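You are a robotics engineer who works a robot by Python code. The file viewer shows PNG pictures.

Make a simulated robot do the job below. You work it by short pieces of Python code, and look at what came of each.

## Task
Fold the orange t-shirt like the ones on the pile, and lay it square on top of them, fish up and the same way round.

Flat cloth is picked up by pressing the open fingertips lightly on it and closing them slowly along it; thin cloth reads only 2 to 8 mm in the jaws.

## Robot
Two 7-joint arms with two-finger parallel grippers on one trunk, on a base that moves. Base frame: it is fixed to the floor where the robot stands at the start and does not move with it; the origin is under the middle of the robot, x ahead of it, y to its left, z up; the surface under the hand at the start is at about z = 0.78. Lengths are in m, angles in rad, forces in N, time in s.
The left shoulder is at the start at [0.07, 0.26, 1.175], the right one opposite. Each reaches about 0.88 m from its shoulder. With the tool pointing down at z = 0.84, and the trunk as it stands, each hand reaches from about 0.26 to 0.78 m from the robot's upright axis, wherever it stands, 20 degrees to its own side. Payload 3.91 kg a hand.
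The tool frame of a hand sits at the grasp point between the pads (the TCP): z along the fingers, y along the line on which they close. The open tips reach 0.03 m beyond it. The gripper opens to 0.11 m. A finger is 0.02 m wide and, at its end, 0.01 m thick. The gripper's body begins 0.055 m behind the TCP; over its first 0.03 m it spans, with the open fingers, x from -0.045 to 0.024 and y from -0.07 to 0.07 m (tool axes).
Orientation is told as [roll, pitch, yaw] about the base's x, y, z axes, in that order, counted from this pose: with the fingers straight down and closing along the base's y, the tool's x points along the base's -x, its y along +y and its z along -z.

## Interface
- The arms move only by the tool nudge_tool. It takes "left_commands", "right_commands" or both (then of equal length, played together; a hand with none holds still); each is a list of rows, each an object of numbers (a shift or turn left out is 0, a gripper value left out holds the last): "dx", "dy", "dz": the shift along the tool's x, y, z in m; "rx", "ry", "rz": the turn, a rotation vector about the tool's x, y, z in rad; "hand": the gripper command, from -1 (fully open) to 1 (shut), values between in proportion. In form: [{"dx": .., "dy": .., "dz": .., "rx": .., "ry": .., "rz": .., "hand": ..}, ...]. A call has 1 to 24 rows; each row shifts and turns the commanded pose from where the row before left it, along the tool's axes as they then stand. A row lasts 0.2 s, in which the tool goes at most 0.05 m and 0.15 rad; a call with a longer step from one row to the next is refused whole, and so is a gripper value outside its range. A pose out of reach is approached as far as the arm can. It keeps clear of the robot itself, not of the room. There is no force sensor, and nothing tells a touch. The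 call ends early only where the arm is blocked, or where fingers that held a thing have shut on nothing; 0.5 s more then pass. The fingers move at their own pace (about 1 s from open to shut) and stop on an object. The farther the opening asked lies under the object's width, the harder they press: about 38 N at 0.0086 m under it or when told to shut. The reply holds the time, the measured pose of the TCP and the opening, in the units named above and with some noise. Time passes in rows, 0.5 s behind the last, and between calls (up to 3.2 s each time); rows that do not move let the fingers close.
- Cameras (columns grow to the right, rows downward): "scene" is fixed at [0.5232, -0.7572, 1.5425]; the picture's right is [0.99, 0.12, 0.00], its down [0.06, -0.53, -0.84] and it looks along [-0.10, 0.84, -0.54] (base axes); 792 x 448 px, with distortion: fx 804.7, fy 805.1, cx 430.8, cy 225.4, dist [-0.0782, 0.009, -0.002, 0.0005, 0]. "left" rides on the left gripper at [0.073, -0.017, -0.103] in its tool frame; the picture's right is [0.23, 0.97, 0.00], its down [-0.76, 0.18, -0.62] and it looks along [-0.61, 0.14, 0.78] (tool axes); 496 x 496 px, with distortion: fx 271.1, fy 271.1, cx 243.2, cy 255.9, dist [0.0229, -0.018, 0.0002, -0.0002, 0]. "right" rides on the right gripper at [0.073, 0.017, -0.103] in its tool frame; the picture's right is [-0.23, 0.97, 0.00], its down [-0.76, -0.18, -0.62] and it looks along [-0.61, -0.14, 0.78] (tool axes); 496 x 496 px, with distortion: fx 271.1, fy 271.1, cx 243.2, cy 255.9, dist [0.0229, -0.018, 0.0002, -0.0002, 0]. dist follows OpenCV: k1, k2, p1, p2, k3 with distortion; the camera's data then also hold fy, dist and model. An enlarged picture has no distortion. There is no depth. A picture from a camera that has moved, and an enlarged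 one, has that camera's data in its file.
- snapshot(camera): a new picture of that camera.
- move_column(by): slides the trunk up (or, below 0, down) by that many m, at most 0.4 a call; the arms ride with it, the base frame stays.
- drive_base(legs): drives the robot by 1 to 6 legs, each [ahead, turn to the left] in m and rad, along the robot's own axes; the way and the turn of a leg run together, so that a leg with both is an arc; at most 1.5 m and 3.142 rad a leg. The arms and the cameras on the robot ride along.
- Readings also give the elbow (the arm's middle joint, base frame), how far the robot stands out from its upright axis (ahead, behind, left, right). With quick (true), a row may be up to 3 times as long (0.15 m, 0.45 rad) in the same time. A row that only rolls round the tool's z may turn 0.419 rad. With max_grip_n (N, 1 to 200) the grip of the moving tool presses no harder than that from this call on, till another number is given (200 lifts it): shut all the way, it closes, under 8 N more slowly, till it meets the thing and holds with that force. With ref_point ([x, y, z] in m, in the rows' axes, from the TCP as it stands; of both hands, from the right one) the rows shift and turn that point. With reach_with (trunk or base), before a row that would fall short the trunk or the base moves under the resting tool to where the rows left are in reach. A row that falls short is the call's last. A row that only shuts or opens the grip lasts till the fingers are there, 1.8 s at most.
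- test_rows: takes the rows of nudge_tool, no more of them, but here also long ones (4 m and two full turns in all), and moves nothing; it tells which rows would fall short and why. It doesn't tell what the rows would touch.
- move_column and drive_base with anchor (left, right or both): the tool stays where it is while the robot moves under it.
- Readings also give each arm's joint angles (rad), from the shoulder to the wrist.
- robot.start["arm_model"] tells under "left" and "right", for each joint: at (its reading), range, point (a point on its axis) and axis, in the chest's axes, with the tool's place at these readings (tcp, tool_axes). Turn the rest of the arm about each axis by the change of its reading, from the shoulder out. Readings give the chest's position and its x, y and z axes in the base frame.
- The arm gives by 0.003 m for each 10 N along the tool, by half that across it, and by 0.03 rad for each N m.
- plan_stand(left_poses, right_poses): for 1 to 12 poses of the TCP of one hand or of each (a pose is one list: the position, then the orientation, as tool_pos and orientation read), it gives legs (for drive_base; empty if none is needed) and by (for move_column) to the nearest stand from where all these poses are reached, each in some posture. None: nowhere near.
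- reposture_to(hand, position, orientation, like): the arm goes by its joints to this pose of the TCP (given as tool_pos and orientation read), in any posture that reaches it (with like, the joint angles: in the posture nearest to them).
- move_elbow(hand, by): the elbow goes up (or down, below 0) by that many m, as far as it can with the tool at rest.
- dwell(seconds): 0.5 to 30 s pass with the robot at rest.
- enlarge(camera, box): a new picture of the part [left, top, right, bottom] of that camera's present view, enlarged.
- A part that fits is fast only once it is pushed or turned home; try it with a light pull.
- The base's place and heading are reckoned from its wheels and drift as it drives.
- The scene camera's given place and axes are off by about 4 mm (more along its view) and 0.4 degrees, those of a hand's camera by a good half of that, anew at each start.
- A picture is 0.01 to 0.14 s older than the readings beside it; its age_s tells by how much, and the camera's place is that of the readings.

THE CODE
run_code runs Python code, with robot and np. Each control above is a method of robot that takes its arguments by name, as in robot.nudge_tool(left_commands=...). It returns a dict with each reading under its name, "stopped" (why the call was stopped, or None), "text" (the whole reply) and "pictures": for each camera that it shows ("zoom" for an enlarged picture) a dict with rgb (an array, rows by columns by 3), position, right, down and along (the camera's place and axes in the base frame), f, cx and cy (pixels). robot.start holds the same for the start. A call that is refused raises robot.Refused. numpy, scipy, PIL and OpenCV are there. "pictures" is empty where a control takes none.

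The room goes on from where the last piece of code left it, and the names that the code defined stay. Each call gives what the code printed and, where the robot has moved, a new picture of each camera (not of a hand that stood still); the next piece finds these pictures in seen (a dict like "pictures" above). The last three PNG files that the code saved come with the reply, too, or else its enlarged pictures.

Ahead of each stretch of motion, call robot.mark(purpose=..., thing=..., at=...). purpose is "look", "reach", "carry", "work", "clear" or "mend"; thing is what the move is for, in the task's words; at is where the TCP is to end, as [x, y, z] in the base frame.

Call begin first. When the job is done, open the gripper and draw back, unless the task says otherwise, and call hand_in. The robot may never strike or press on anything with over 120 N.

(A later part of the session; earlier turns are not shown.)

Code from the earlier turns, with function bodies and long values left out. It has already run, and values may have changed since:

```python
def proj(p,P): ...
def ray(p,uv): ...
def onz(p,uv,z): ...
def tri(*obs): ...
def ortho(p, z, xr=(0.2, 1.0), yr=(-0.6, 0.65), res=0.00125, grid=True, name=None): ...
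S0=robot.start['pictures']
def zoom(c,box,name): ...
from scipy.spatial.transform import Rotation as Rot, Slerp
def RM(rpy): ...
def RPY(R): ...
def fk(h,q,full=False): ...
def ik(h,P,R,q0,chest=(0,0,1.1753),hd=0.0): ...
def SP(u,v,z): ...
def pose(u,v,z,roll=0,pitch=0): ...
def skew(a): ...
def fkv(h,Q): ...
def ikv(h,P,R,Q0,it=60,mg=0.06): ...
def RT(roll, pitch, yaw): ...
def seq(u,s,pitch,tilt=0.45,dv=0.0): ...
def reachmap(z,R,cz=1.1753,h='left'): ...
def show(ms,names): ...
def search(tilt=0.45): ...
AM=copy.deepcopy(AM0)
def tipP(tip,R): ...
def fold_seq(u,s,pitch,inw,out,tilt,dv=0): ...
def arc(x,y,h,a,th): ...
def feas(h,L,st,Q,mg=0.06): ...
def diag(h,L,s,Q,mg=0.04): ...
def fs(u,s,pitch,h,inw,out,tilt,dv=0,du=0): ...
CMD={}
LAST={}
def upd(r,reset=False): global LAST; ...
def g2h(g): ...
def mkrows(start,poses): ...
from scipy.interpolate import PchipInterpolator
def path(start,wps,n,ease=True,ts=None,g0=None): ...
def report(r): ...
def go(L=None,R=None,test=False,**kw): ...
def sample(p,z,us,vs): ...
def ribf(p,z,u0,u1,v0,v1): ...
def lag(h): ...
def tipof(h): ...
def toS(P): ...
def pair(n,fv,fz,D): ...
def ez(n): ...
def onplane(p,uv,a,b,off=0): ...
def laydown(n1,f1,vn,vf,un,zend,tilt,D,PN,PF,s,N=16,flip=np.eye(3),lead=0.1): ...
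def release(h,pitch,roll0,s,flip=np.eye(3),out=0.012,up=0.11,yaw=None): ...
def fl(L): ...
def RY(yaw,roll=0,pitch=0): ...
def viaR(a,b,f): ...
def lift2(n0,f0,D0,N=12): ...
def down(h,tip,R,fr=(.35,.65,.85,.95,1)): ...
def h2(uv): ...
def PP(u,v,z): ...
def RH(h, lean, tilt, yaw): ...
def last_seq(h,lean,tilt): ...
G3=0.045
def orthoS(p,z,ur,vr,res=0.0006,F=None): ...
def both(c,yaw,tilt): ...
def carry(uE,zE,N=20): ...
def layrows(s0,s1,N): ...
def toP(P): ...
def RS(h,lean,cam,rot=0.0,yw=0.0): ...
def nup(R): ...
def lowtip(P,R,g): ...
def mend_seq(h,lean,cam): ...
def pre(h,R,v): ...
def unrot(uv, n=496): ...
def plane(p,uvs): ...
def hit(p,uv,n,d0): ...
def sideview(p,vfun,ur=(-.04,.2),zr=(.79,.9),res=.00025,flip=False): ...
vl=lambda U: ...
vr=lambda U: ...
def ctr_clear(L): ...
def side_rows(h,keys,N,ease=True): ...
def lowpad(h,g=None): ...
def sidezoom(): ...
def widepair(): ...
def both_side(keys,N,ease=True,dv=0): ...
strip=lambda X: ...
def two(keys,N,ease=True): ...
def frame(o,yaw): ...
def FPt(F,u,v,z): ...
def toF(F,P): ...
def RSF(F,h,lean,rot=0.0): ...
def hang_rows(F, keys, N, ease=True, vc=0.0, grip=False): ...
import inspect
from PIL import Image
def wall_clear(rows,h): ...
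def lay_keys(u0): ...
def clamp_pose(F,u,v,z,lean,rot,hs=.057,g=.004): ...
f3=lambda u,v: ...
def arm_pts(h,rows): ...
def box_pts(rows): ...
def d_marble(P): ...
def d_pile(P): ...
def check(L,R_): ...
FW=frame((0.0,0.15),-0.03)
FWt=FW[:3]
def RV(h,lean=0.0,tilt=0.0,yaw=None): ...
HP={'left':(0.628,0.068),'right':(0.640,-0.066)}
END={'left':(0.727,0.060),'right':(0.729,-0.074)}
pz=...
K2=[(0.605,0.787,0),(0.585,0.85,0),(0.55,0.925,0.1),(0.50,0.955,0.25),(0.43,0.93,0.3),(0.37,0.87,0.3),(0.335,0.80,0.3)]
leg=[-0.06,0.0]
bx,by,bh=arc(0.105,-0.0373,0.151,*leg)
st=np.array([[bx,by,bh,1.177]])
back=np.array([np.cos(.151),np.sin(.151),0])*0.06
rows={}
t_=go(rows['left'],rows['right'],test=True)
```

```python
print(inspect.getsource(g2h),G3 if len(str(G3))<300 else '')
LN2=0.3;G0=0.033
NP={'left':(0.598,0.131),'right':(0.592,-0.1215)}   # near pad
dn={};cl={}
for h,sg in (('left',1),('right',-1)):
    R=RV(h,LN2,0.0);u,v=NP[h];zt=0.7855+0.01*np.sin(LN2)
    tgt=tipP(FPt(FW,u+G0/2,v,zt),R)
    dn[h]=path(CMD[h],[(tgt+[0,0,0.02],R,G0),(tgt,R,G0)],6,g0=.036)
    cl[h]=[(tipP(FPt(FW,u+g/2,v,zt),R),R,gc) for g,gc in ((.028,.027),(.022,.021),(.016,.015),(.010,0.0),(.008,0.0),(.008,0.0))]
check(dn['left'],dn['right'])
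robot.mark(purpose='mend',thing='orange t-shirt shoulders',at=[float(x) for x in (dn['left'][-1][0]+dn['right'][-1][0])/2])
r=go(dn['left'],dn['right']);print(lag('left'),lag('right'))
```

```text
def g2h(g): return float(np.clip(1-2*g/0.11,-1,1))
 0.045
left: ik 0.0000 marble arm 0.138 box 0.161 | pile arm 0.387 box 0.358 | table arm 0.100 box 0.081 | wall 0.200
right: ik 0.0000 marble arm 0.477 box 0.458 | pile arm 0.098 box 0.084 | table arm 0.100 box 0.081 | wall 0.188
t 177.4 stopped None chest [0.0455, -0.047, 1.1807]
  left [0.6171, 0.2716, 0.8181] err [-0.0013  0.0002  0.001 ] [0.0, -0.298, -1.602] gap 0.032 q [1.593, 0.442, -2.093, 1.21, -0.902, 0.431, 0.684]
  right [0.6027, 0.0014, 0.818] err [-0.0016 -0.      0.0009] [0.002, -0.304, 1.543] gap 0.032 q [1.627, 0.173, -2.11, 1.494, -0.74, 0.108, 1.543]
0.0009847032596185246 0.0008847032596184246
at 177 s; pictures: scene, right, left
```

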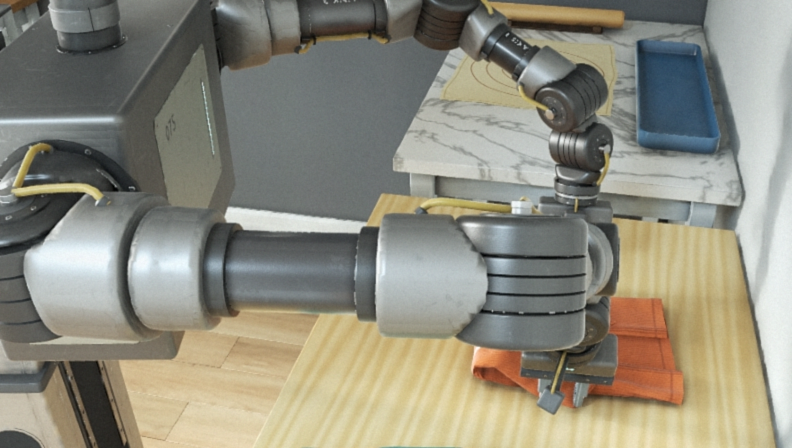

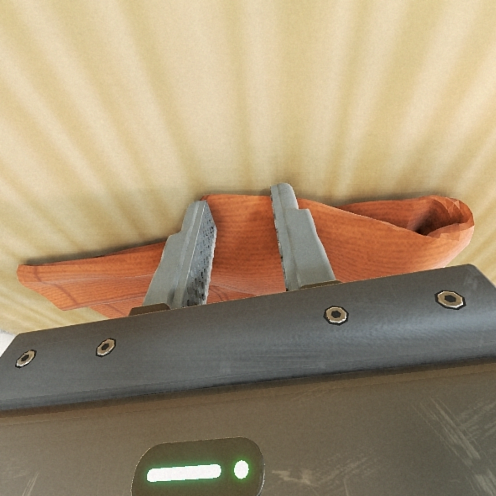

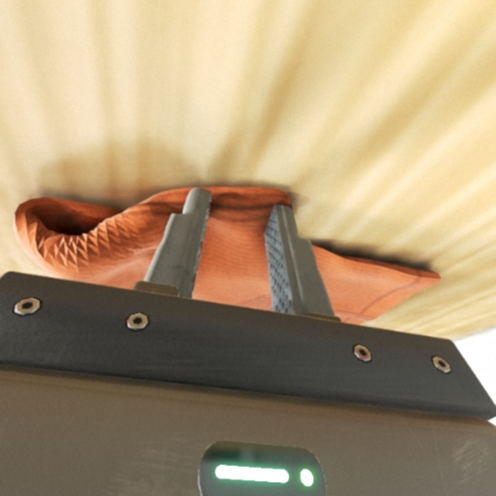

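```python
a=robot.enlarge(camera='left',box=[160,140,330,310])['pictures']['zoom'];b=robot.enlarge(camera='right',box=[160,140,330,310])['pictures']['zoom']
Image.fromarray(np.hstack([np.clip(a['rgb']*1.2,0,255).astype(np.uint8),b['rgb']])).save('z2.png')
pz=zoom('scene',[500,350,630,430],'z1')
```

```text
at 177 s; pictures: z2.png, z1.png
```

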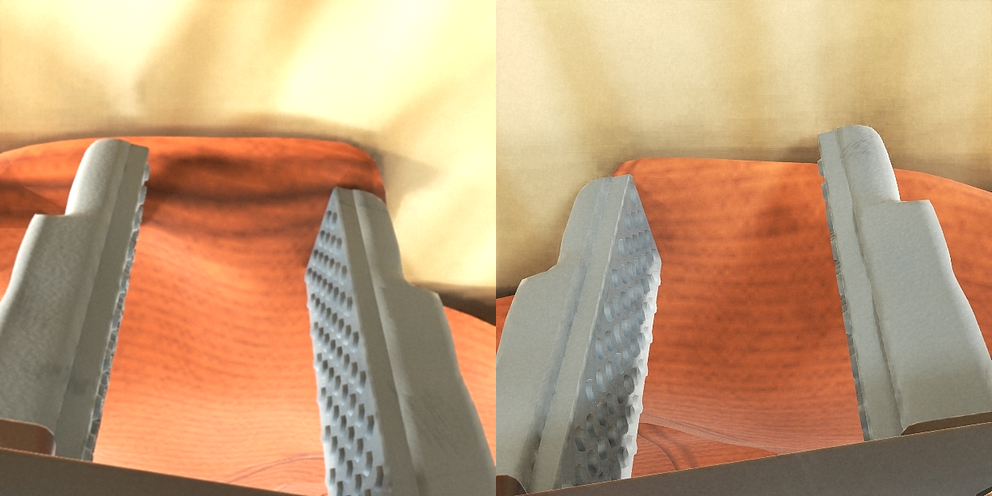

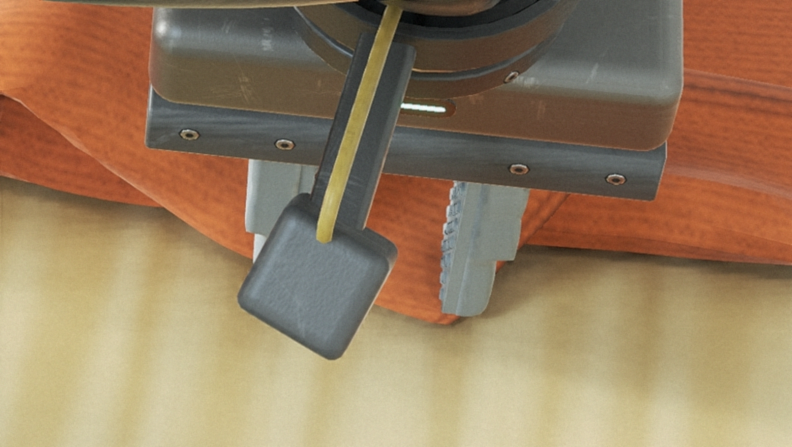

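```python
cl={}
for h,sg in (('left',1),('right',-1)):
    R=RV(h,LN2,0.0);u,v=NP[h];zt=0.784+0.01*np.sin(LN2)
    if h=='right': v+=0.001
    cl[h]=[(tipP(FPt(FW,u+g/2,v,zt),R),R,gc) for g,gc in ((.033,.033),(.029,.027),(.023,.021),(.017,.015),(.011,0.0),(.009,0.0),(.009,0.0))]
robot.mark(purpose='mend',thing='orange t-shirt shoulders',at=[float(x) for x in (cl['left'][-1][0]+cl['right'][-1][0])/2])
r=go(cl['left'],cl['right']);print(lag('left'),lag('right'))
a=robot.enlarge(camera='left',box=[140,120,350,330])['pictures']['zoom'];b=robot.enlarge(camera='right',box=[140,120,350,330])['pictures']['zoom']
Image.fromarray(np.hstack([np.clip(a['rgb']*1.2,0,255).astype(np.uint8),b['rgb']])).save('z2.png')
```

```text
t 179.7 stopped None chest [0.0457, -0.0472, 1.1818]
  left [0.6057, 0.2712, 0.8171] err [-0.0007 -0.0005  0.0015] [0.0, -0.3, -1.602] gap 0.0032 q [1.592, 0.473, -2.079, 1.274, -0.901, 0.391, 0.703]
  right [0.5903, 0.0028, 0.817] err [-0.0021 -0.      0.0014] [0.0, -0.304, 1.543] gap 0.0 q [1.634, 0.169, -2.126, 1.541, -0.724, 0.079, 1.58]
0.0014847032596184695 0.0013847032596183695
at 180 s; pictures: scene, right, left, z2.png
```

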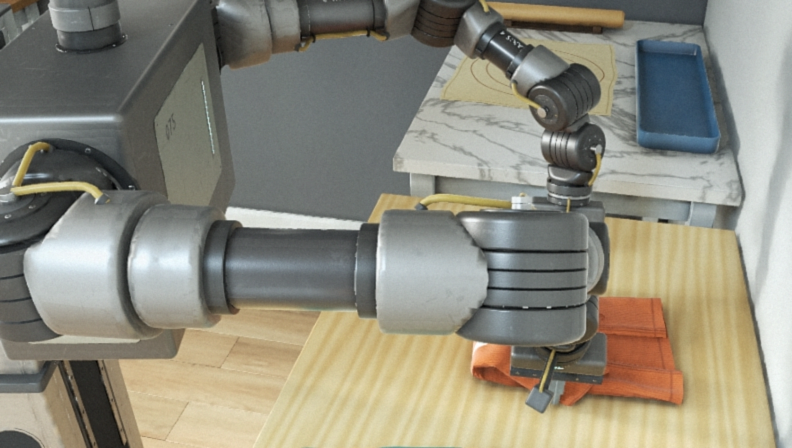

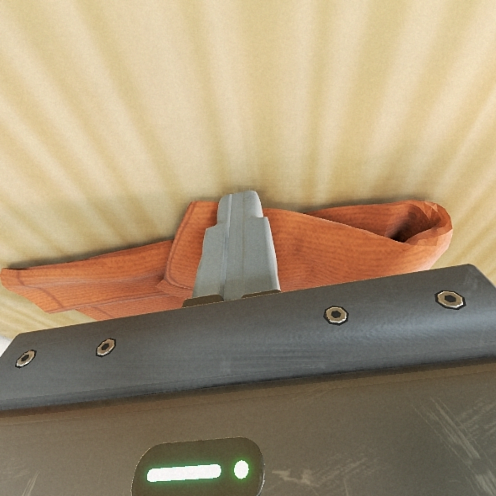

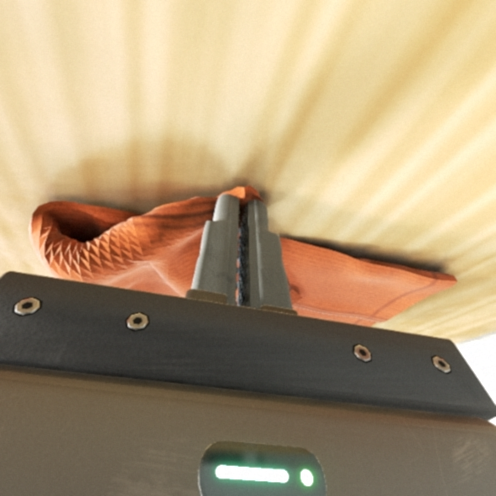

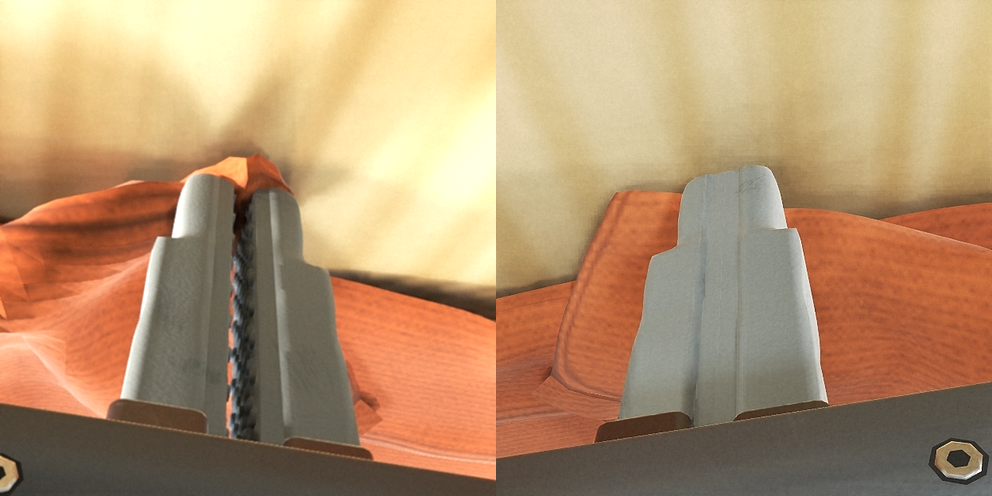

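```python
for uv in [(617-496,192),(553-496,378),(700-496,193),(800-496,208),(880-496,218),(990-496,204)]:
    print(uv,[toF(FW,onz(b,[uv],z)[0]).round(4).tolist() for z in (0.787,0.795)])
Image.fromarray(orthoS(b,0.789,(0.53,0.68),(-0.17,-0.03),0.00025,FWt)).save('z2.png')
```

```text
(121, 192) [[0.6196, -0.1348, 0.787], [0.6165, -0.1419, 0.795]]
(57, 378) [[0.6691, -0.0637, 0.787], [0.6622, -0.0762, 0.795]]
(204, 193) [[0.602, -0.1293, 0.787], [0.6002, -0.1369, 0.795]]
(304, 208) [[0.5807, -0.1181, 0.787], [0.5805, -0.1265, 0.795]]
(384, 218) [[0.5623, -0.1092, 0.787], [0.5635, -0.1183, 0.795]]
(494, 204) [[0.5361, -0.1064, 0.787], [0.5393, -0.1157, 0.795]]
at 180 s; pictures: z2.png
```

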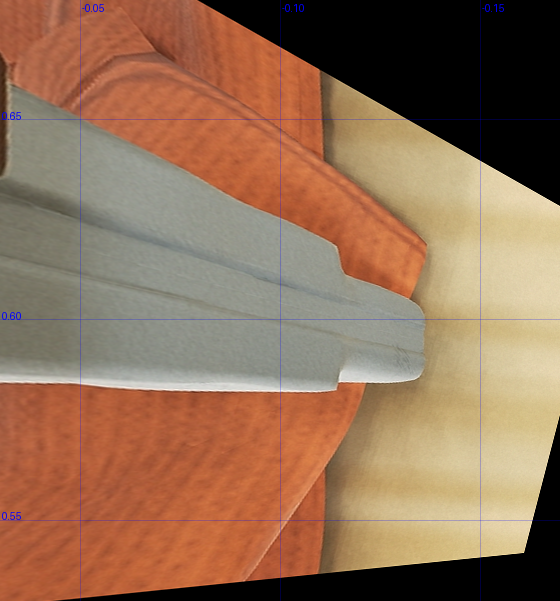

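```python
yw=-0.25;ln=0.3;g0=0.031
e=np.array([np.cos(yw),np.sin(yw)]);n=np.array([-np.sin(yw),np.cos(yw)])
A=np.array([0.581,-0.115])+0.005*e+0.0095*n
R=RV('right',ln,0.0,FW[3]+yw);zt=0.7825+0.01*np.sin(ln)
pt=lambda g,dz=0: tipP(FPt(FW,*(A+g/2*e),zt+dz),R)
P0_,R0_=CMD['right']
rows=[(P0_+[0,0,.012],R0_,0.004),(P0_+[0,0,.024],viaR(R0_,R,.3),0.018),(pt(g0,.028),viaR(R0_,R,.7),g0),(pt(g0,.024),R,g0),(pt(g0,.014),R,g0),(pt(g0,.006),R,g0),(pt(g0,.002),R,g0),(pt(g0),R,g0)]
robot.mark(purpose='mend',thing='orange t-shirt right shoulder',at=[float(x) for x in rows[-1][0]])
r=go(None,rows);print(lag('right'))
b=robot.enlarge(camera='right',box=[140,120,350,330])['pictures']['zoom'];Image.fromarray(b['rgb']).save('z2.png')
```

```text
t 181.5 stopped None chest [0.0456, -0.0471, 1.1818]
  left [0.6056, 0.2713, 0.8171] err [-0.0008 -0.0004  0.0015] [0.002, -0.298, -1.602] gap 0.0032 q [1.592, 0.473, -2.079, 1.274, -0.901, 0.391, 0.703]
  right [0.5955, 0.0117, 0.8158] err [-0.0017 -0.0009  0.0017] [0.0, -0.305, 1.293] gap 0.031 q [1.6, 0.161, -2.065, 1.541, -0.787, -0.031, 1.817]
0.0016847032596184475
at 182 s; pictures: scene, right, z2.png
```

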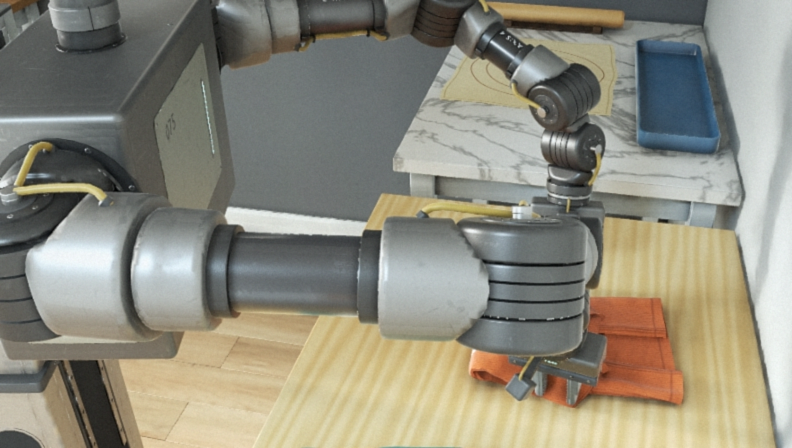

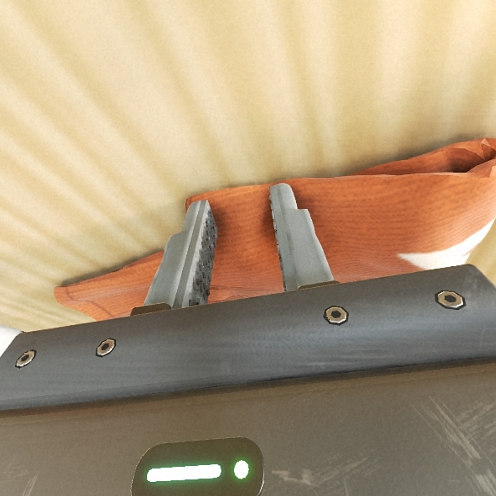

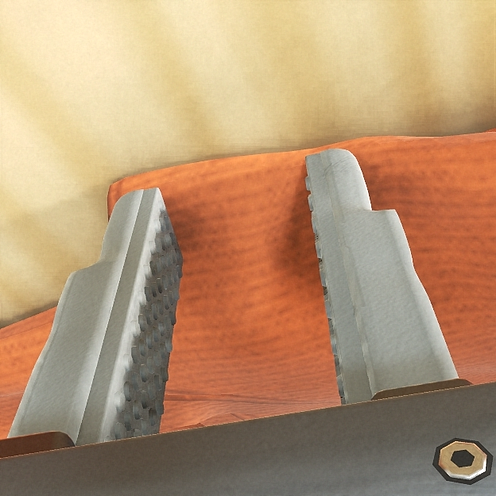

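```python
rows=[(pt(g,-0.001),R,gc) for g,gc in ((.031,.031),(.027,.025),(.021,.019),(.015,.013),(.010,0.0),(.008,0.0),(.008,0.0))]
r=go(None,rows);print(lag('right'))
b=robot.enlarge(camera='right',box=[140,120,350,330])['pictures']['zoom'];Image.fromarray(b['rgb']).save('z2.png')
```

```text
t 183.0 stopped None chest [0.0456, -0.0472, 1.1818]
  left [0.6056, 0.2711, 0.8171] err [-0.0008 -0.0006  0.0015] [0.0, -0.298, -1.602] gap 0.0032 q [1.592, 0.473, -2.079, 1.274, -0.901, 0.391, 0.703]
  right [0.5842, 0.0153, 0.8148] err [-0.0019 -0.0004  0.0017] [-0.003, -0.3, 1.293] gap 0.0043 q [1.597, 0.154, -2.058, 1.574, -0.799, -0.061, 1.847]
0.0016847032596184475
at 183 s; pictures: scene, right, z2.png
```

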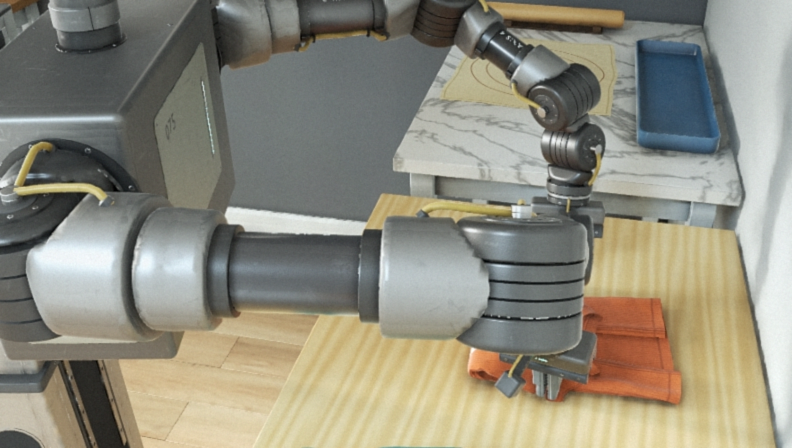

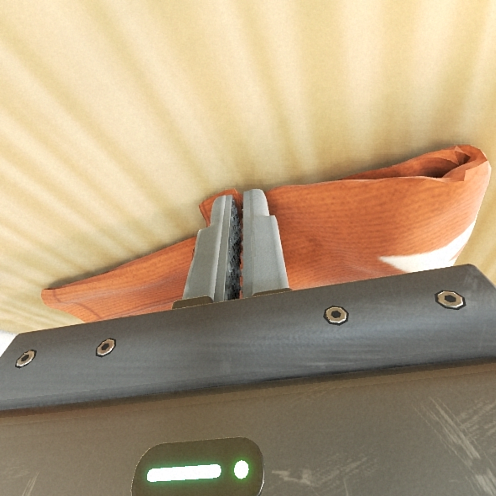

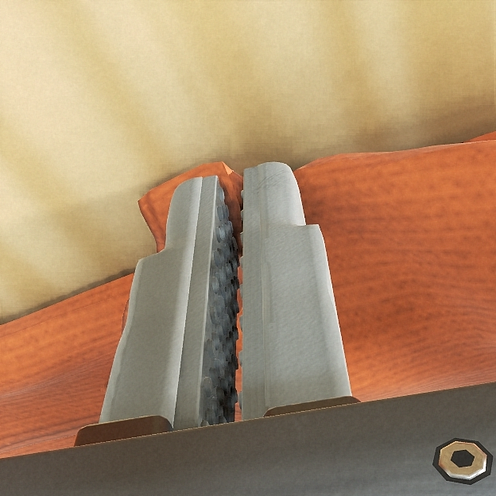

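```python
def flip_rows(h,keys,N,ease=True):
    # keys: u,v,z,lean,tilt,yaw of the tip
    K=np.array(keys,float);s=np.r_[0,np.cumsum(np.linalg.norm(np.diff(K[:,:3],axis=0),axis=1)+1e-5)]
    f=PchipInterpolator(s/s[-1],K);out=[]
    for t in (ez(N) if ease else np.arange(1,N+1)/N):
        u,v,z,ln,tl,yw=f(min(t,1));R=RV(h,ln,tl,FW[3]+yw);out.append((tipP(FPt(FW,u,v,z),R),R))
    return out
tl_,tr_=toF(FW,tipof('left')),toF(FW,tipof('right'));print(tl_,tr_)
KL=[(*tl_,0.3,0,0),(0.595,0.132,0.82,.3,0,0),(0.575,0.135,0.87,.27,.03,0),(0.545,0.139,0.915,.25,.08,0)]
KR=[(*tr_,0.3,0,-.25),(0.584,-0.105,0.82,.3,0,-.24),(0.564,-0.101,0.87,.27,.03,-.18),(0.534,-0.097,0.915,.25,.08,-.1)]
L=flip_rows('left',KL,8);R_=flip_rows('right',KR,8)
robot.mark(purpose='mend',thing='orange t-shirt collar half',at=[float(x) for x in FPt(FW,0.33,0.03,0.83)])
r=go(L,R_)
pz=zoom('scene',[440,240,700,420],'z1')
```

```text
[0.6025    0.131     0.7869552] [ 0.59207055 -0.10802197  0.7844552 ]
t 185.2 stopped None chest [0.0458, -0.0469, 1.1754]
  left [0.5453, 0.2804, 0.9444] err [-0.0015  0.0003  0.0004] [0.086, -0.25, -1.618] gap 0.0029 q [1.874, 0.695, -1.99, 1.773, -1.056, 0.274, 0.922]
  right [0.5258, 0.0297, 0.9454] err [-0.0018 -0.0003  0.0014] [-0.079, -0.25, 1.461] gap 0.0043 q [1.885, 0.119, -1.918, 1.869, -0.993, 0.03, 2.032]
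at 185 s; pictures: scene, right, left, z1.png
```

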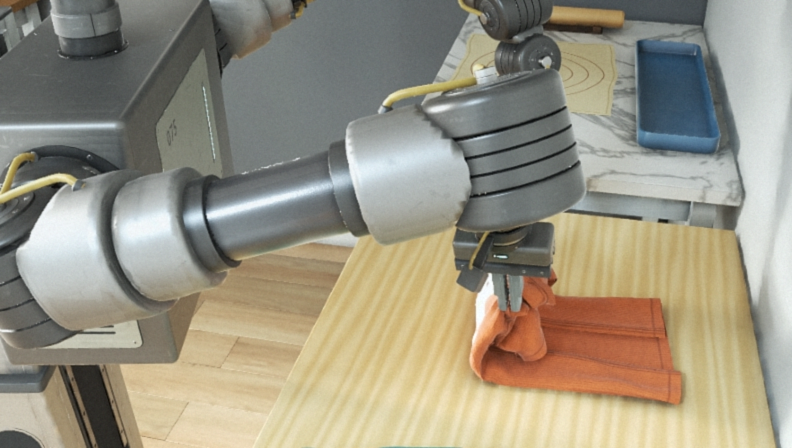

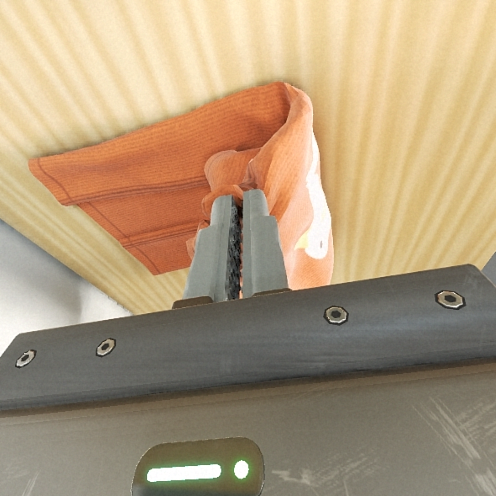

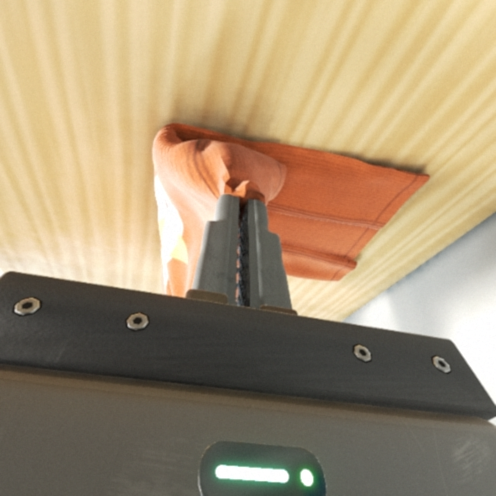

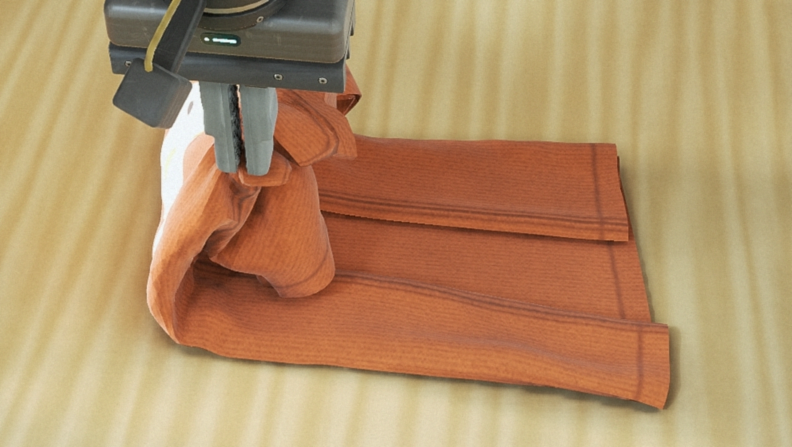

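```python
KL=[KL[-1],(0.50,0.143,0.945,.22,.15,0),(0.435,0.147,0.92,.2,.2,0),(0.375,0.15,0.862,.2,.2,0),(0.336,0.15,0.805,.2,.2,0)]
KR=[KR[-1],(0.489,-0.094,0.945,.22,.15,0),(0.424,-0.091,0.92,.2,.15,.1),(0.364,-0.089,0.862,.2,.12,.15),(0.325,-0.089,0.805,.2,.12,.15)]
L=flip_rows('left',KL,14);R_=flip_rows('right',KR,14)
check(L,R_)
t_=go(L,R_,test=True)
if 'every row' in t_['text']:
    r=go(L,R_)
    pz=zoom('scene',[300,240,700,430],'z1')
```

```text
left: ik 0.0000 marble arm 0.157 box 0.180 | pile arm 0.413 box 0.389 | table arm 0.117 box 0.086 | wall 0.288
right: ik 0.0000 marble arm 0.452 box 0.426 | pile arm 0.148 box 0.145 | table arm 0.119 box 0.093 | wall 0.285
every row is in reach
t 189.9 stopped None chest [0.0456, -0.047, 1.1782]
  left [0.3338, 0.2956, 0.8353] err [-0.0009 -0.0004  0.0015] [0.208, -0.197, -1.641] gap 0.0029 q [1.599, 1.073, -2.089, 2.471, -0.941, -0.456, 1.009]
  right [0.3171, 0.0443, 0.8356] err [-0.0023 -0.0007  0.0014] [-0.124, -0.197, 1.716] gap 0.0043 q [1.676, -0.3, -2.018, 2.208, -1.089, -0.424, 2.452]
at 190 s; pictures: scene, right, left, z1.png
```

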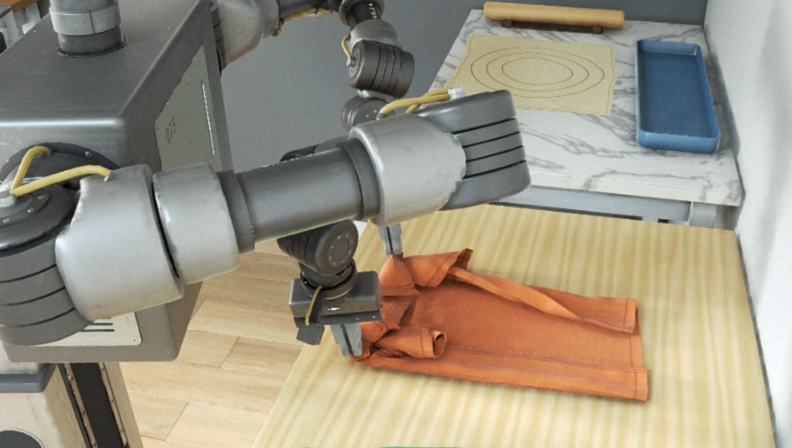

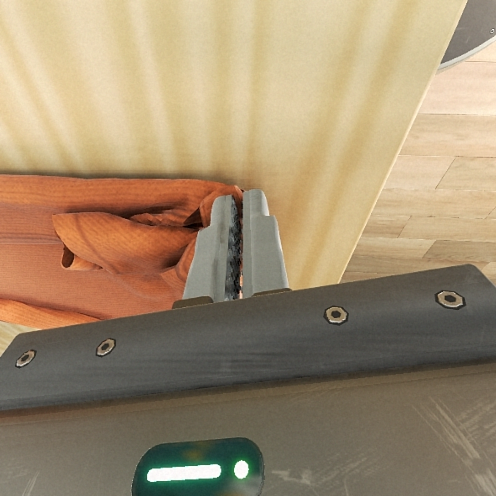

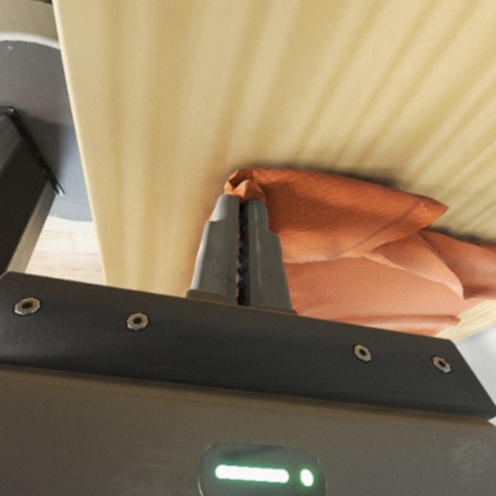

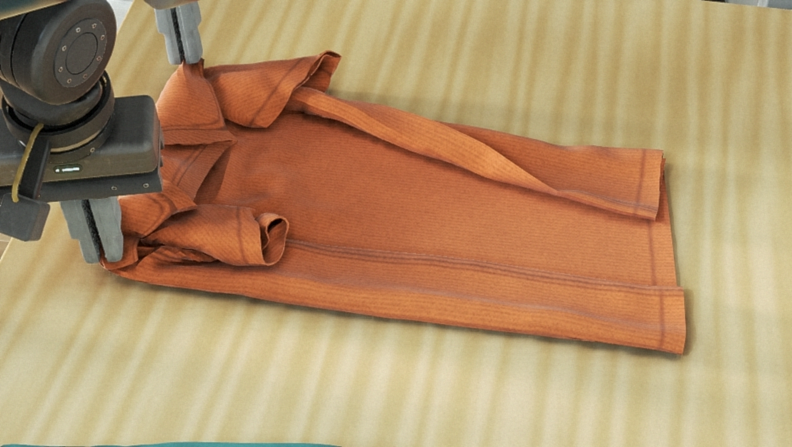

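```python
rows={}
for h,k,sg in (('left',KL[-1],1),('right',KR[-1],-1)):
    u,v,z,ln,tl,yw=k;R=RV(h,ln,tl,FW[3]+yw);Re=RV(h,0.2,0.0)
    rows[h]=[(tipP(FPt(FW,u-.004,v,z-.003),R),R,0.02),(tipP(FPt(FW,u-.006,v,z),R),R,0.03),(tipP(FPt(FW,u-.008,v,z+.012),R),R,0.03)]
    rows[h]+=path(rows[h][-1][:2],[(tipP(FPt(FW,u-.003,v+sg*.003,z+.06),R),viaR(R,Re,.4),0.04),(tipP(FPt(FW,0.38,0.025+sg*0.125,0.96),Re),Re,0.05)],6,g0=.03)
t_=go(rows['left'],rows['right'],test=True)
if 'every row' in t_['text']:
    robot.mark(purpose='mend',thing='orange t-shirt sleeves',at=[float(x) for x in FPt(FW,0.38,0.025,0.99)])
    r=go(rows['left'],rows['right'])
    pz=zoom('scene',[300,230,700,430],'z1')
    P28={c:robot.snapshot(camera=c)['pictures'][c] for c in ('left','right','scene')}
    a=orthoS(P28['left'],0.796,(0.2,0.76),(-0.18,0.24),0.0007,FWt);b=orthoS(P28['right'],0.796,(0.2,0.76),(-0.18,0.24),0.0007,FWt)
    Image.fromarray(np.hstack([np.clip(a*1.25,0,255).astype(np.uint8),b])).save('z2.png')
```

```text
left hand would fall short: row 4 (row 4: joint 3, 4 at its end (1 is at the shoulder); short by 0.007 m and 0.0 rad; another posture of the arm reaches the last pose; with reach_with the robot looks for a place from which the rows are in reach)
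at 190 s; pictures: scene
```

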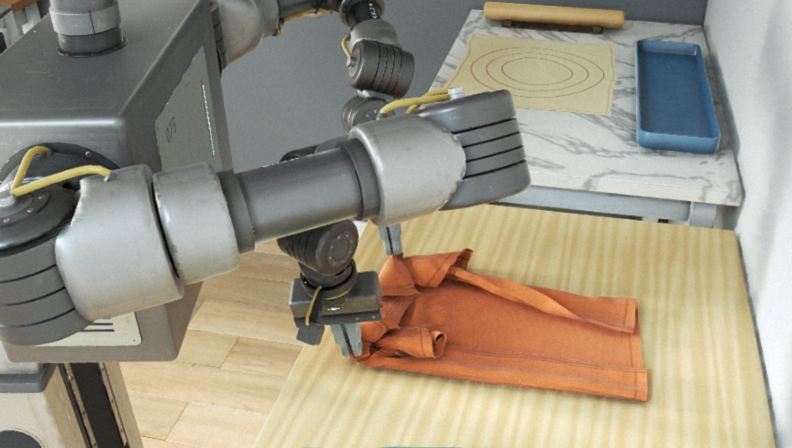

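```python
print(np.round(AM['left']['range'],2).tolist())
rows={}
for h,k,sg in (('left',KL[-1],1),('right',KR[-1],-1)):
    u,v,z,ln,tl,yw=k;Rr=lambda t,y=1: RV(h,ln,t,FW[3]+yw*y);Re=RV(h,0.2,-0.1)
    rows[h]=[(tipP(FPt(FW,u-.002,v,z-.003),Rr(tl-.03)),Rr(tl-.03),0.02),(tipP(FPt(FW,u-.003,v,z),Rr(tl-.1)),Rr(tl-.1),0.03),(tipP(FPt(FW,u-.003,v,z+.012),Rr(0)),Rr(0),0.03)]
    rows[h]+=path(rows[h][-1][:2],[(tipP(FPt(FW,u+.005,v+sg*.003,z+.06),Rr(-.1,.5)),Rr(-.1,.5),0.04),(tipP(FPt(FW,0.40,0.025+sg*0.125,0.96),Re),Re,0.05)],6,g0=.03)
t_=go(rows['left'],rows['right'],test=True)
if 'every row' in t_['text']:
    robot.mark(purpose='mend',thing='orange t-shirt sleeves',at=[float(x) for x in FPt(FW,0.40,0.025,0.99)])
    r=go(rows['left'],rows['right'])
    pz=zoom('scene',[300,230,700,430],'z1')
    P28={c:robot.snapshot(camera=c)['pictures'][c] for c in ('left','right','scene')}
    a=orthoS(P28['left'],0.796,(0.2,0.76),(-0.18,0.24),0.0007,FWt);b=orthoS(P28['right'],0.796,(0.2,0.76),(-0.18,0.24),0.0007,FWt)
    Image.fromarray(np.hstack([np.clip(a*1.25,0,255).astype(np.uint8),b])).save('z2.png')
```

```text
[[-1.15, 2.97], [-0.4, 2.57], [-2.57, 2.57], [0.03, 2.51], [-1.47, 1.47], [-2.01, 2.01], [-3.0, 3.0]]
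every row is in reach
t 192.6 stopped None chest [0.0456, -0.0473, 1.1747]
  left [0.4066, 0.2931, 0.991] err [-0.0008 -0.0007  0.0017] [-0.101, -0.199, -1.578] gap 0.0508 q [2.054, 0.864, -1.97, 2.199, -1.222, 0.408, 1.173]
  right [0.3973, 0.0305, 0.991] err [-0.0023 -0.0015  0.0017] [0.1, -0.201, 1.522] gap 0.0511 q [1.951, 0.077, -1.73, 2.131, -1.037, 0.195, 2.306]
at 193 s; pictures: scene, right, left, z1.png, z2.png
```

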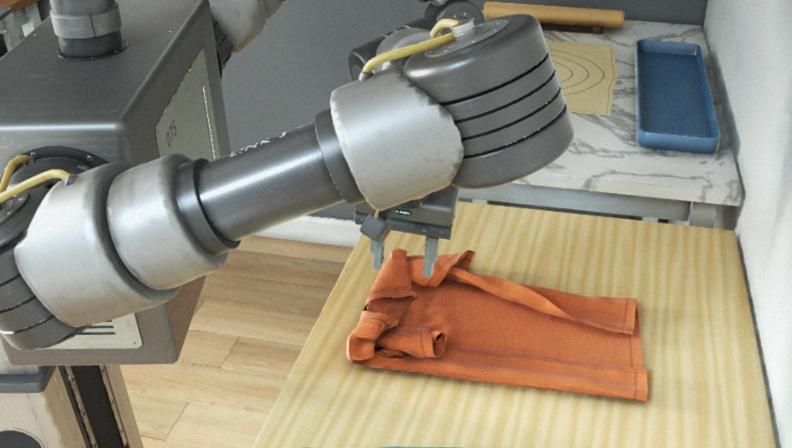

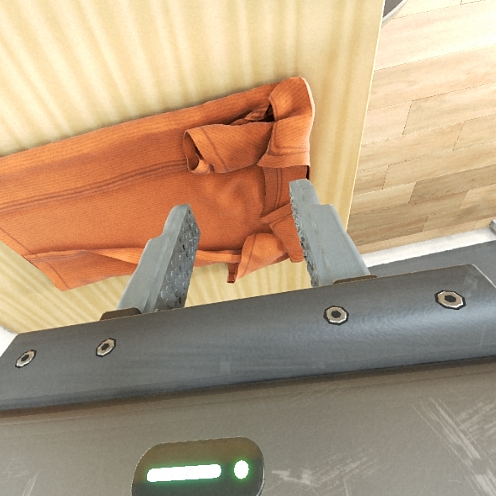

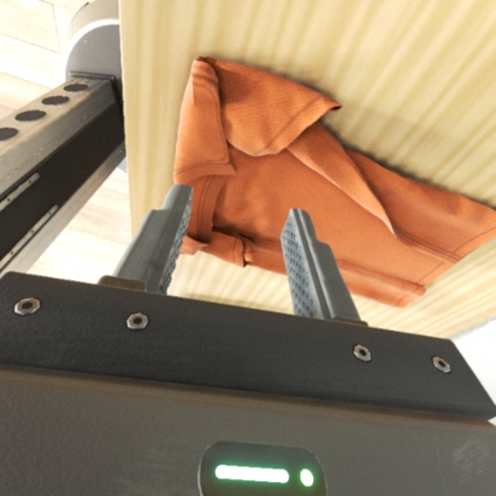

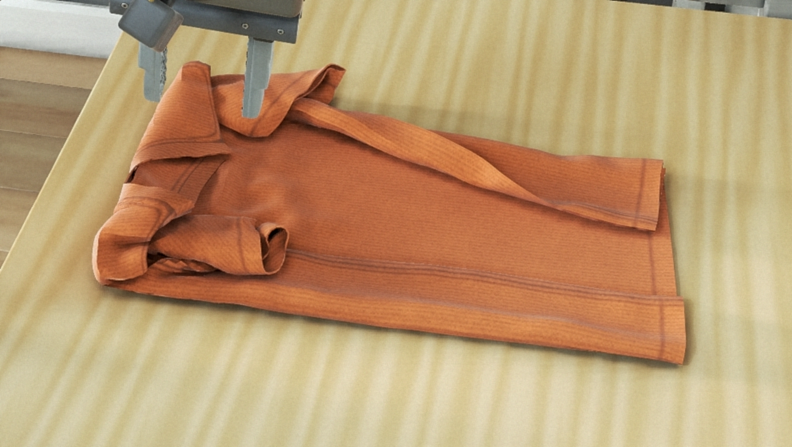

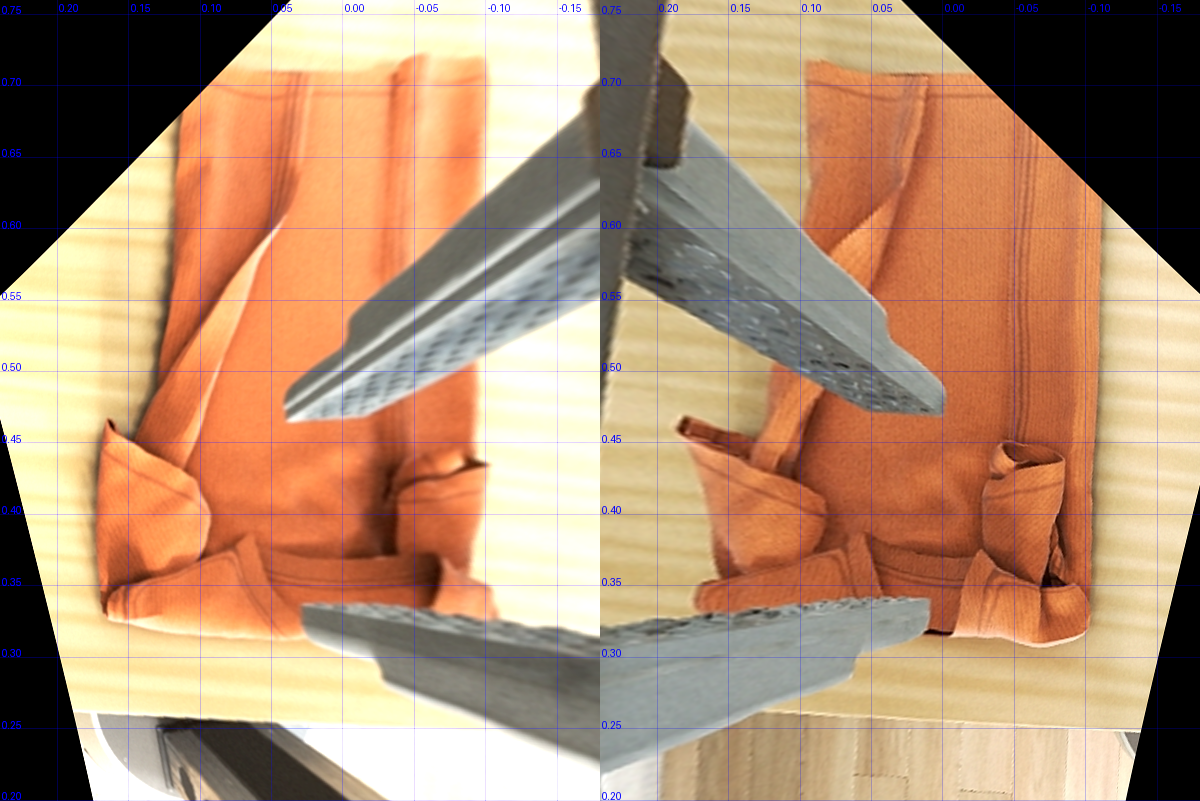

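```python
zl=zoom('left',[160,40,400,280],'zl');zr=zoom('right',[150,60,370,280],'zr')
zs=zoom('scene',[335,240,495,375],'z1')
Image.fromarray(np.hstack([np.clip(zl['rgb']*1.15,0,255).astype(np.uint8),zr['rgb']])).resize((1488,744),Image.BICUBIC).save('z2.png')
Image.fromarray(orthoS(S0['scene'],0.787,(-0.03,0.53),(-0.32,0.32),0.0008)).save('z3.png')
```

```text
at 193 s; pictures: z1.png, z2.png, z3.png
```

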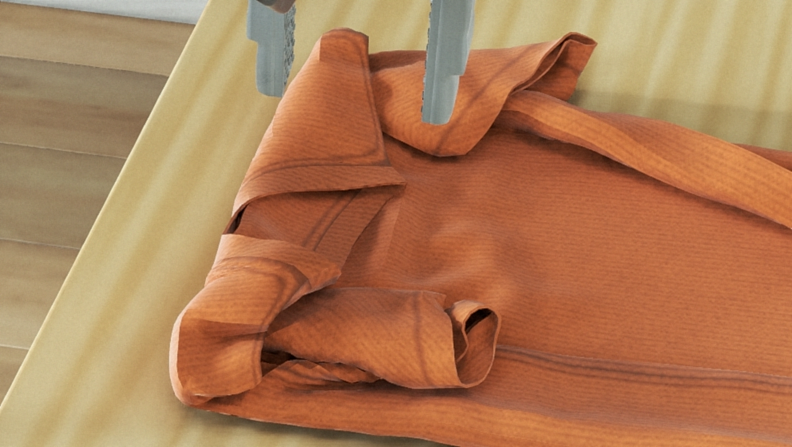

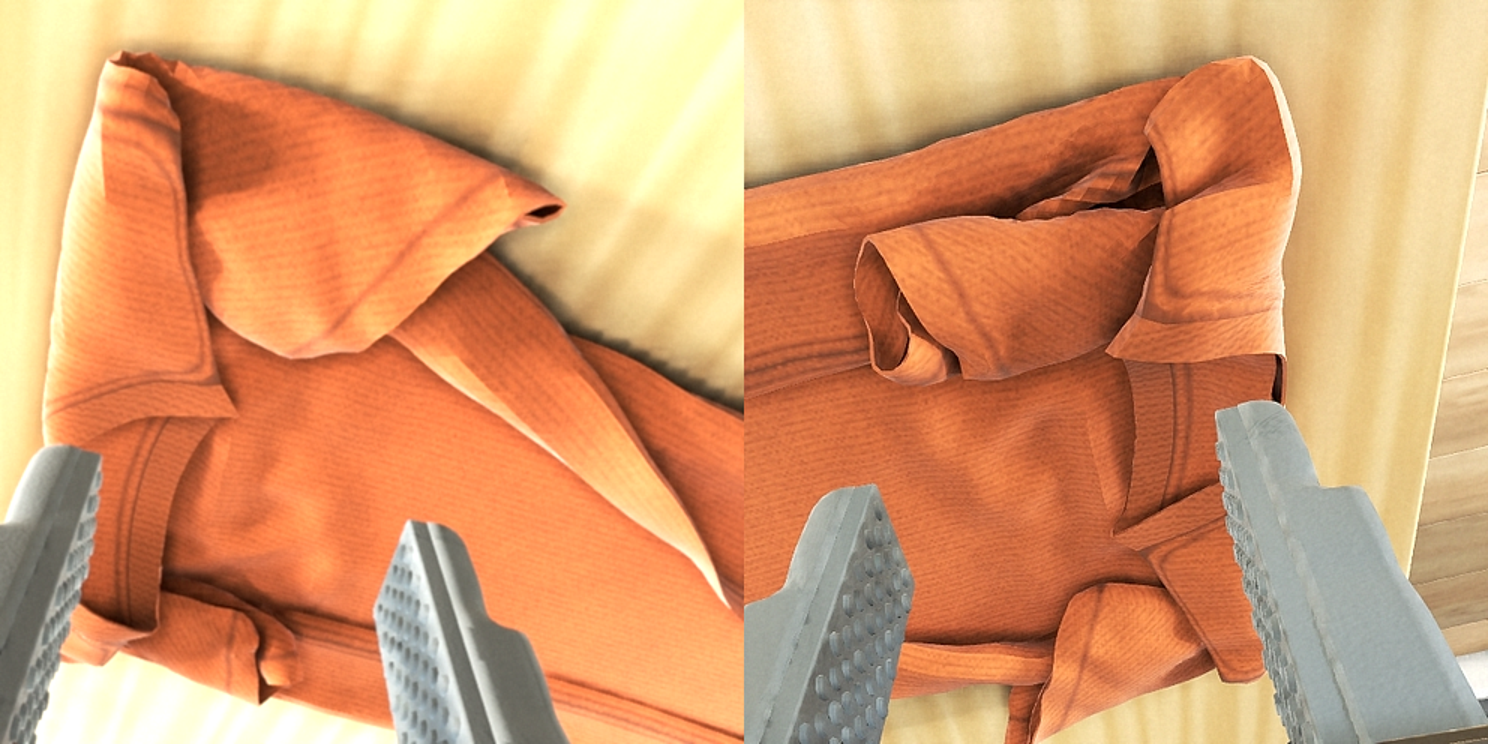

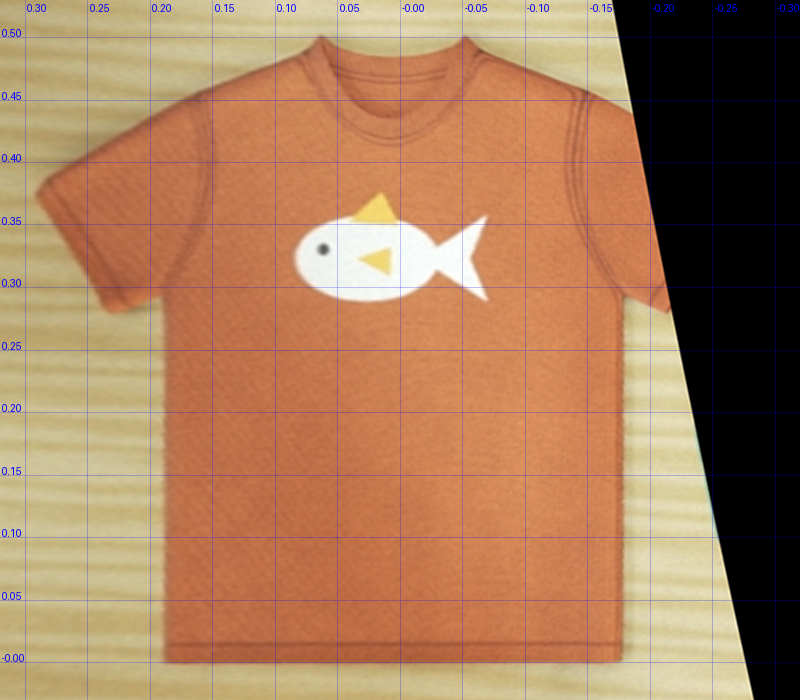

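```python
lq=lambda u,v:(zl,(u/1.5-.17,v/1.5-.17));rq=lambda u,v:(zr,((u-744)/1.5-.17,v/1.5-.17));sq=lambda u,v:(zs,(u,v))
for nm,obs in dict(Ltip=[lq(237,417),rq(1113,535),sq(405,183)],Rtip=[lq(160,625),rq(1107,350),sq(340,272)],
    Lcuff=[lq(566,205),sq(597,42)],Lsleeve_in=[lq(290,358),rq(1085,590),sq(440,156)],Rcuff_out=[rq(865,238),lq(260,704),sq(462,387)],Rcuff_in=[rq(875,372),sq(490,310)],Lcorner=[lq(110,62),rq(1225,680),sq(335,32)],
    bandmid=[lq(172,520),rq(1135,440),sq(365,228)],Lflap=[lq(728,607),rq(780,655)]).items():
    X,e=tri(*obs);X2,e2=tri(*obs[:2]);print(nm,toF(FW,X).round(4),np.round(e,1),'| two:',toF(FW,X2).round(4),np.round(e2,1))
```

```text
Ltip [0.388  0.063  0.7968] [ 1.7  9.1 11.8] | two: [0.3876 0.0605 0.7912] [0.2 0.3]
Rtip [ 0.3767 -0.0357  0.8224] [ 2.7 12.9 13.5] | two: [ 0.3764 -0.039   0.8168] [0.2 0.3]
Lcuff [0.4645 0.1713 0.8157] [3.6 2.9] | two: [0.4645 0.1713 0.8157] [3.6 2.9]
Lsleeve_in [0.4024 0.0909 0.7942] [ 3.   8.3 10.1] | two: [0.4033 0.0893 0.7894] [3.9 3.3]
Rcuff_out [ 0.4354 -0.0859  0.8117] [12.1  3.4 11.3] | two: [ 0.4356 -0.0889  0.8068] [3.  1.6]
Rcuff_in [ 0.4439 -0.0665  0.8418] [3.9 3.9] | two: [ 0.4439 -0.0665  0.8418] [3.9 3.9]
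Lcorner [0.3397 0.1673 0.806 ] [23.1 18.9 11.6] | two: [0.3406 0.1663 0.8009] [27.2 15.2]
bandmid [0.3741 0.0133 0.807 ] [ 4.2 13.3 17.6] | two: [0.3716 0.0095 0.8008] [0.5 0.6]
Lflap [0.557  0.0663 0.8207] [50.3 43.1] | two: [0.557  0.0663 0.8207] [50.3 43.1]
at 193 s; pictures: none, as the robot has not moved
```

```python
def RC(tilt,lean=0.0,yaw=0.0):
    # closing across the strip, camera on the far side; tilt>0: wrist toward the robot; lean>0: wrist to the left
    return Rot.from_euler('z',FW[3]+yaw).as_matrix()@Rot.from_euler('y',-tilt).as_matrix()@Rot.from_euler('x',-lean).as_matrix()@RM([0,0,np.pi])
RLs=RC(-0.3);print(np.round(RLs,2))
RRs=RV('right',0.3,0.15)
sL=np.array([0.404,0.018,0.790]);sR=np.array([0.678,-0.011,0.7855])
L=path(CMD['left'],[(tipP(FPt(FW,0.41,0.04,0.90),RLs),viaR(CMD['left'][1],RLs,.75),0.042),(tipP(FPt(FW,sL[0]+.003,sL[1],0.825),RLs),RLs,0.04),(tipP(FPt(FW,*sL),RLs),RLs,0.04)],18,g0=.05,ts=[0,.55,.8,1])
R_=path(CMD['right'],[(tipP(FPt(FW,0.60,-0.08,0.92),RRs),viaR(CMD['right'][1],RRs,.7),0.025),(tipP(FPt(FW,sR[0],sR[1],0.82),RRs),RRs,0.015),(tipP(FPt(FW,*sR),RRs),RRs,0.015)],18,g0=.05,ts=[0,.45,.8,1])
def maxstep(h,rows):
    m=mkrows(CMD[h],rows);return round(max(np.linalg.norm([r_['dx'],r_['dy'],r_['dz']]) for r_ in m),3),round(max(np.linalg.norm([r_['rx'],r_['ry'],r_['rz']]) for r_ in m),3)
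print(maxstep('left',L),maxstep('right',R_))
def armgap(L,R_):
    A=arm_pts('left',L)[0];B=arm_pts('right',R_)[0];bl=box_pts(L);br=box_pts(R_)
    cl=np.array([w[0]+w[1]@[.08,-.017,-.11] for w in L]);cr=np.array([w[0]+w[1]@[.08,.017,-.11] for w in R_])
    d=lambda a,b: min(np.linalg.norm(x[:,None]-y[None],axis=-1).min() for x,y in zip(a,b))
    return dict(arm=round(d(A,B)-.1,3),box=round(d(bl,br),3),camL=round(min(d(cl[:,None],B)-.075,d(cl[:,None],br)-.025),3),camR=round(min(d(cr[:,None],A)-.075,d(cr[:,None],bl)-.025),3),boxarm=round(min(d(bl,B),d(br,A))-.05,3))
print(armgap(L,R_));check(L,R_)
SWL=[(tipP(FPt(FW,sL[0]+t*(0.265-sL[0]),sL[1],sL[2]+0.003*min(1,3*t)),RLs),RLs) for t in ez(14)]
SWR=[(tipP(FPt(FW,sR[0]+t*0.062,sR[1],sR[2]),RRs),RRs) for t in np.r_[ez(10),1,1,1,1]]
if maxstep('left',L)[1]<.15: go(L+SWL[3::3]+SWL[-1:],R_+SWR[3::3]+SWR[-1:],test=True)
```

```text
[[ 0.95 -0.03 -0.3 ]
 [-0.03 -1.    0.01]
 [-0.3   0.   -0.96]]
(np.float64(0.024), np.float64(0.148)) (np.float64(0.035), np.float64(0.029))
{'arm': np.float64(0.082), 'box': np.float64(0.072), 'camL': np.float64(0.051), 'camR': np.float64(0.165), 'boxarm': np.float64(0.086)}
left: ik 0.0000 marble arm 0.247 box 0.239 | pile arm 0.241 box 0.202 | table arm 0.101 box 0.082 | wall 0.327
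right: ik 0.0000 marble arm 0.363 box 0.344 | pile arm 0.195 box 0.190 | table arm 0.095 box 0.066 | wall 0.139
every row is in reach
at 193 s; pictures: scene
```

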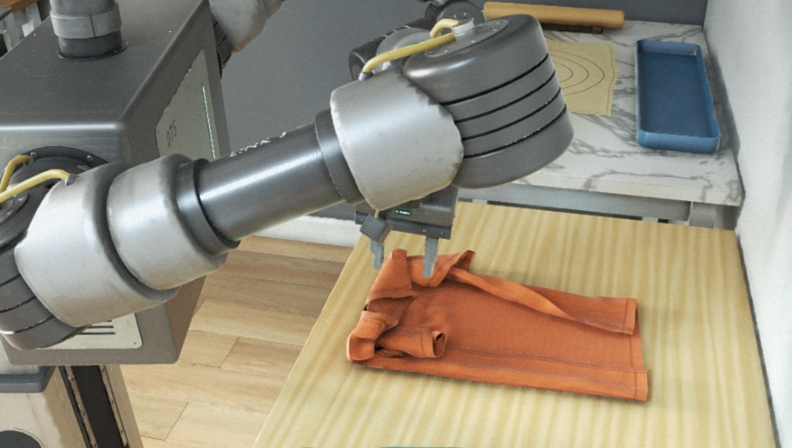

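```python
robot.mark(purpose='mend',thing='orange t-shirt collar',at=[float(x) for x in L[-1][0]])
r=go(L,R_);print(lag('left'),lag('right'))
```

```text
t 196.6 stopped None chest [0.0455, -0.0471, 1.1778]
  left [0.4121, 0.1551, 0.8199] err [-0.0011 -0.0005  0.0012] [-0.004, -0.3, 3.115] gap 0.0418 q [1.672, 0.255, -2.129, 1.923, -1.08, 0.215, -0.136]
  right [0.6708, 0.1093, 0.8163] err [-0.002  -0.0006  0.0025] [-0.157, -0.3, 1.587] gap 0.0151 q [1.552, -0.155, -2.108, 0.937, -0.778, 0.201, 1.408]
0.0012399053262318604 0.0024617272956692915
at 197 s; pictures: scene, right, left
```

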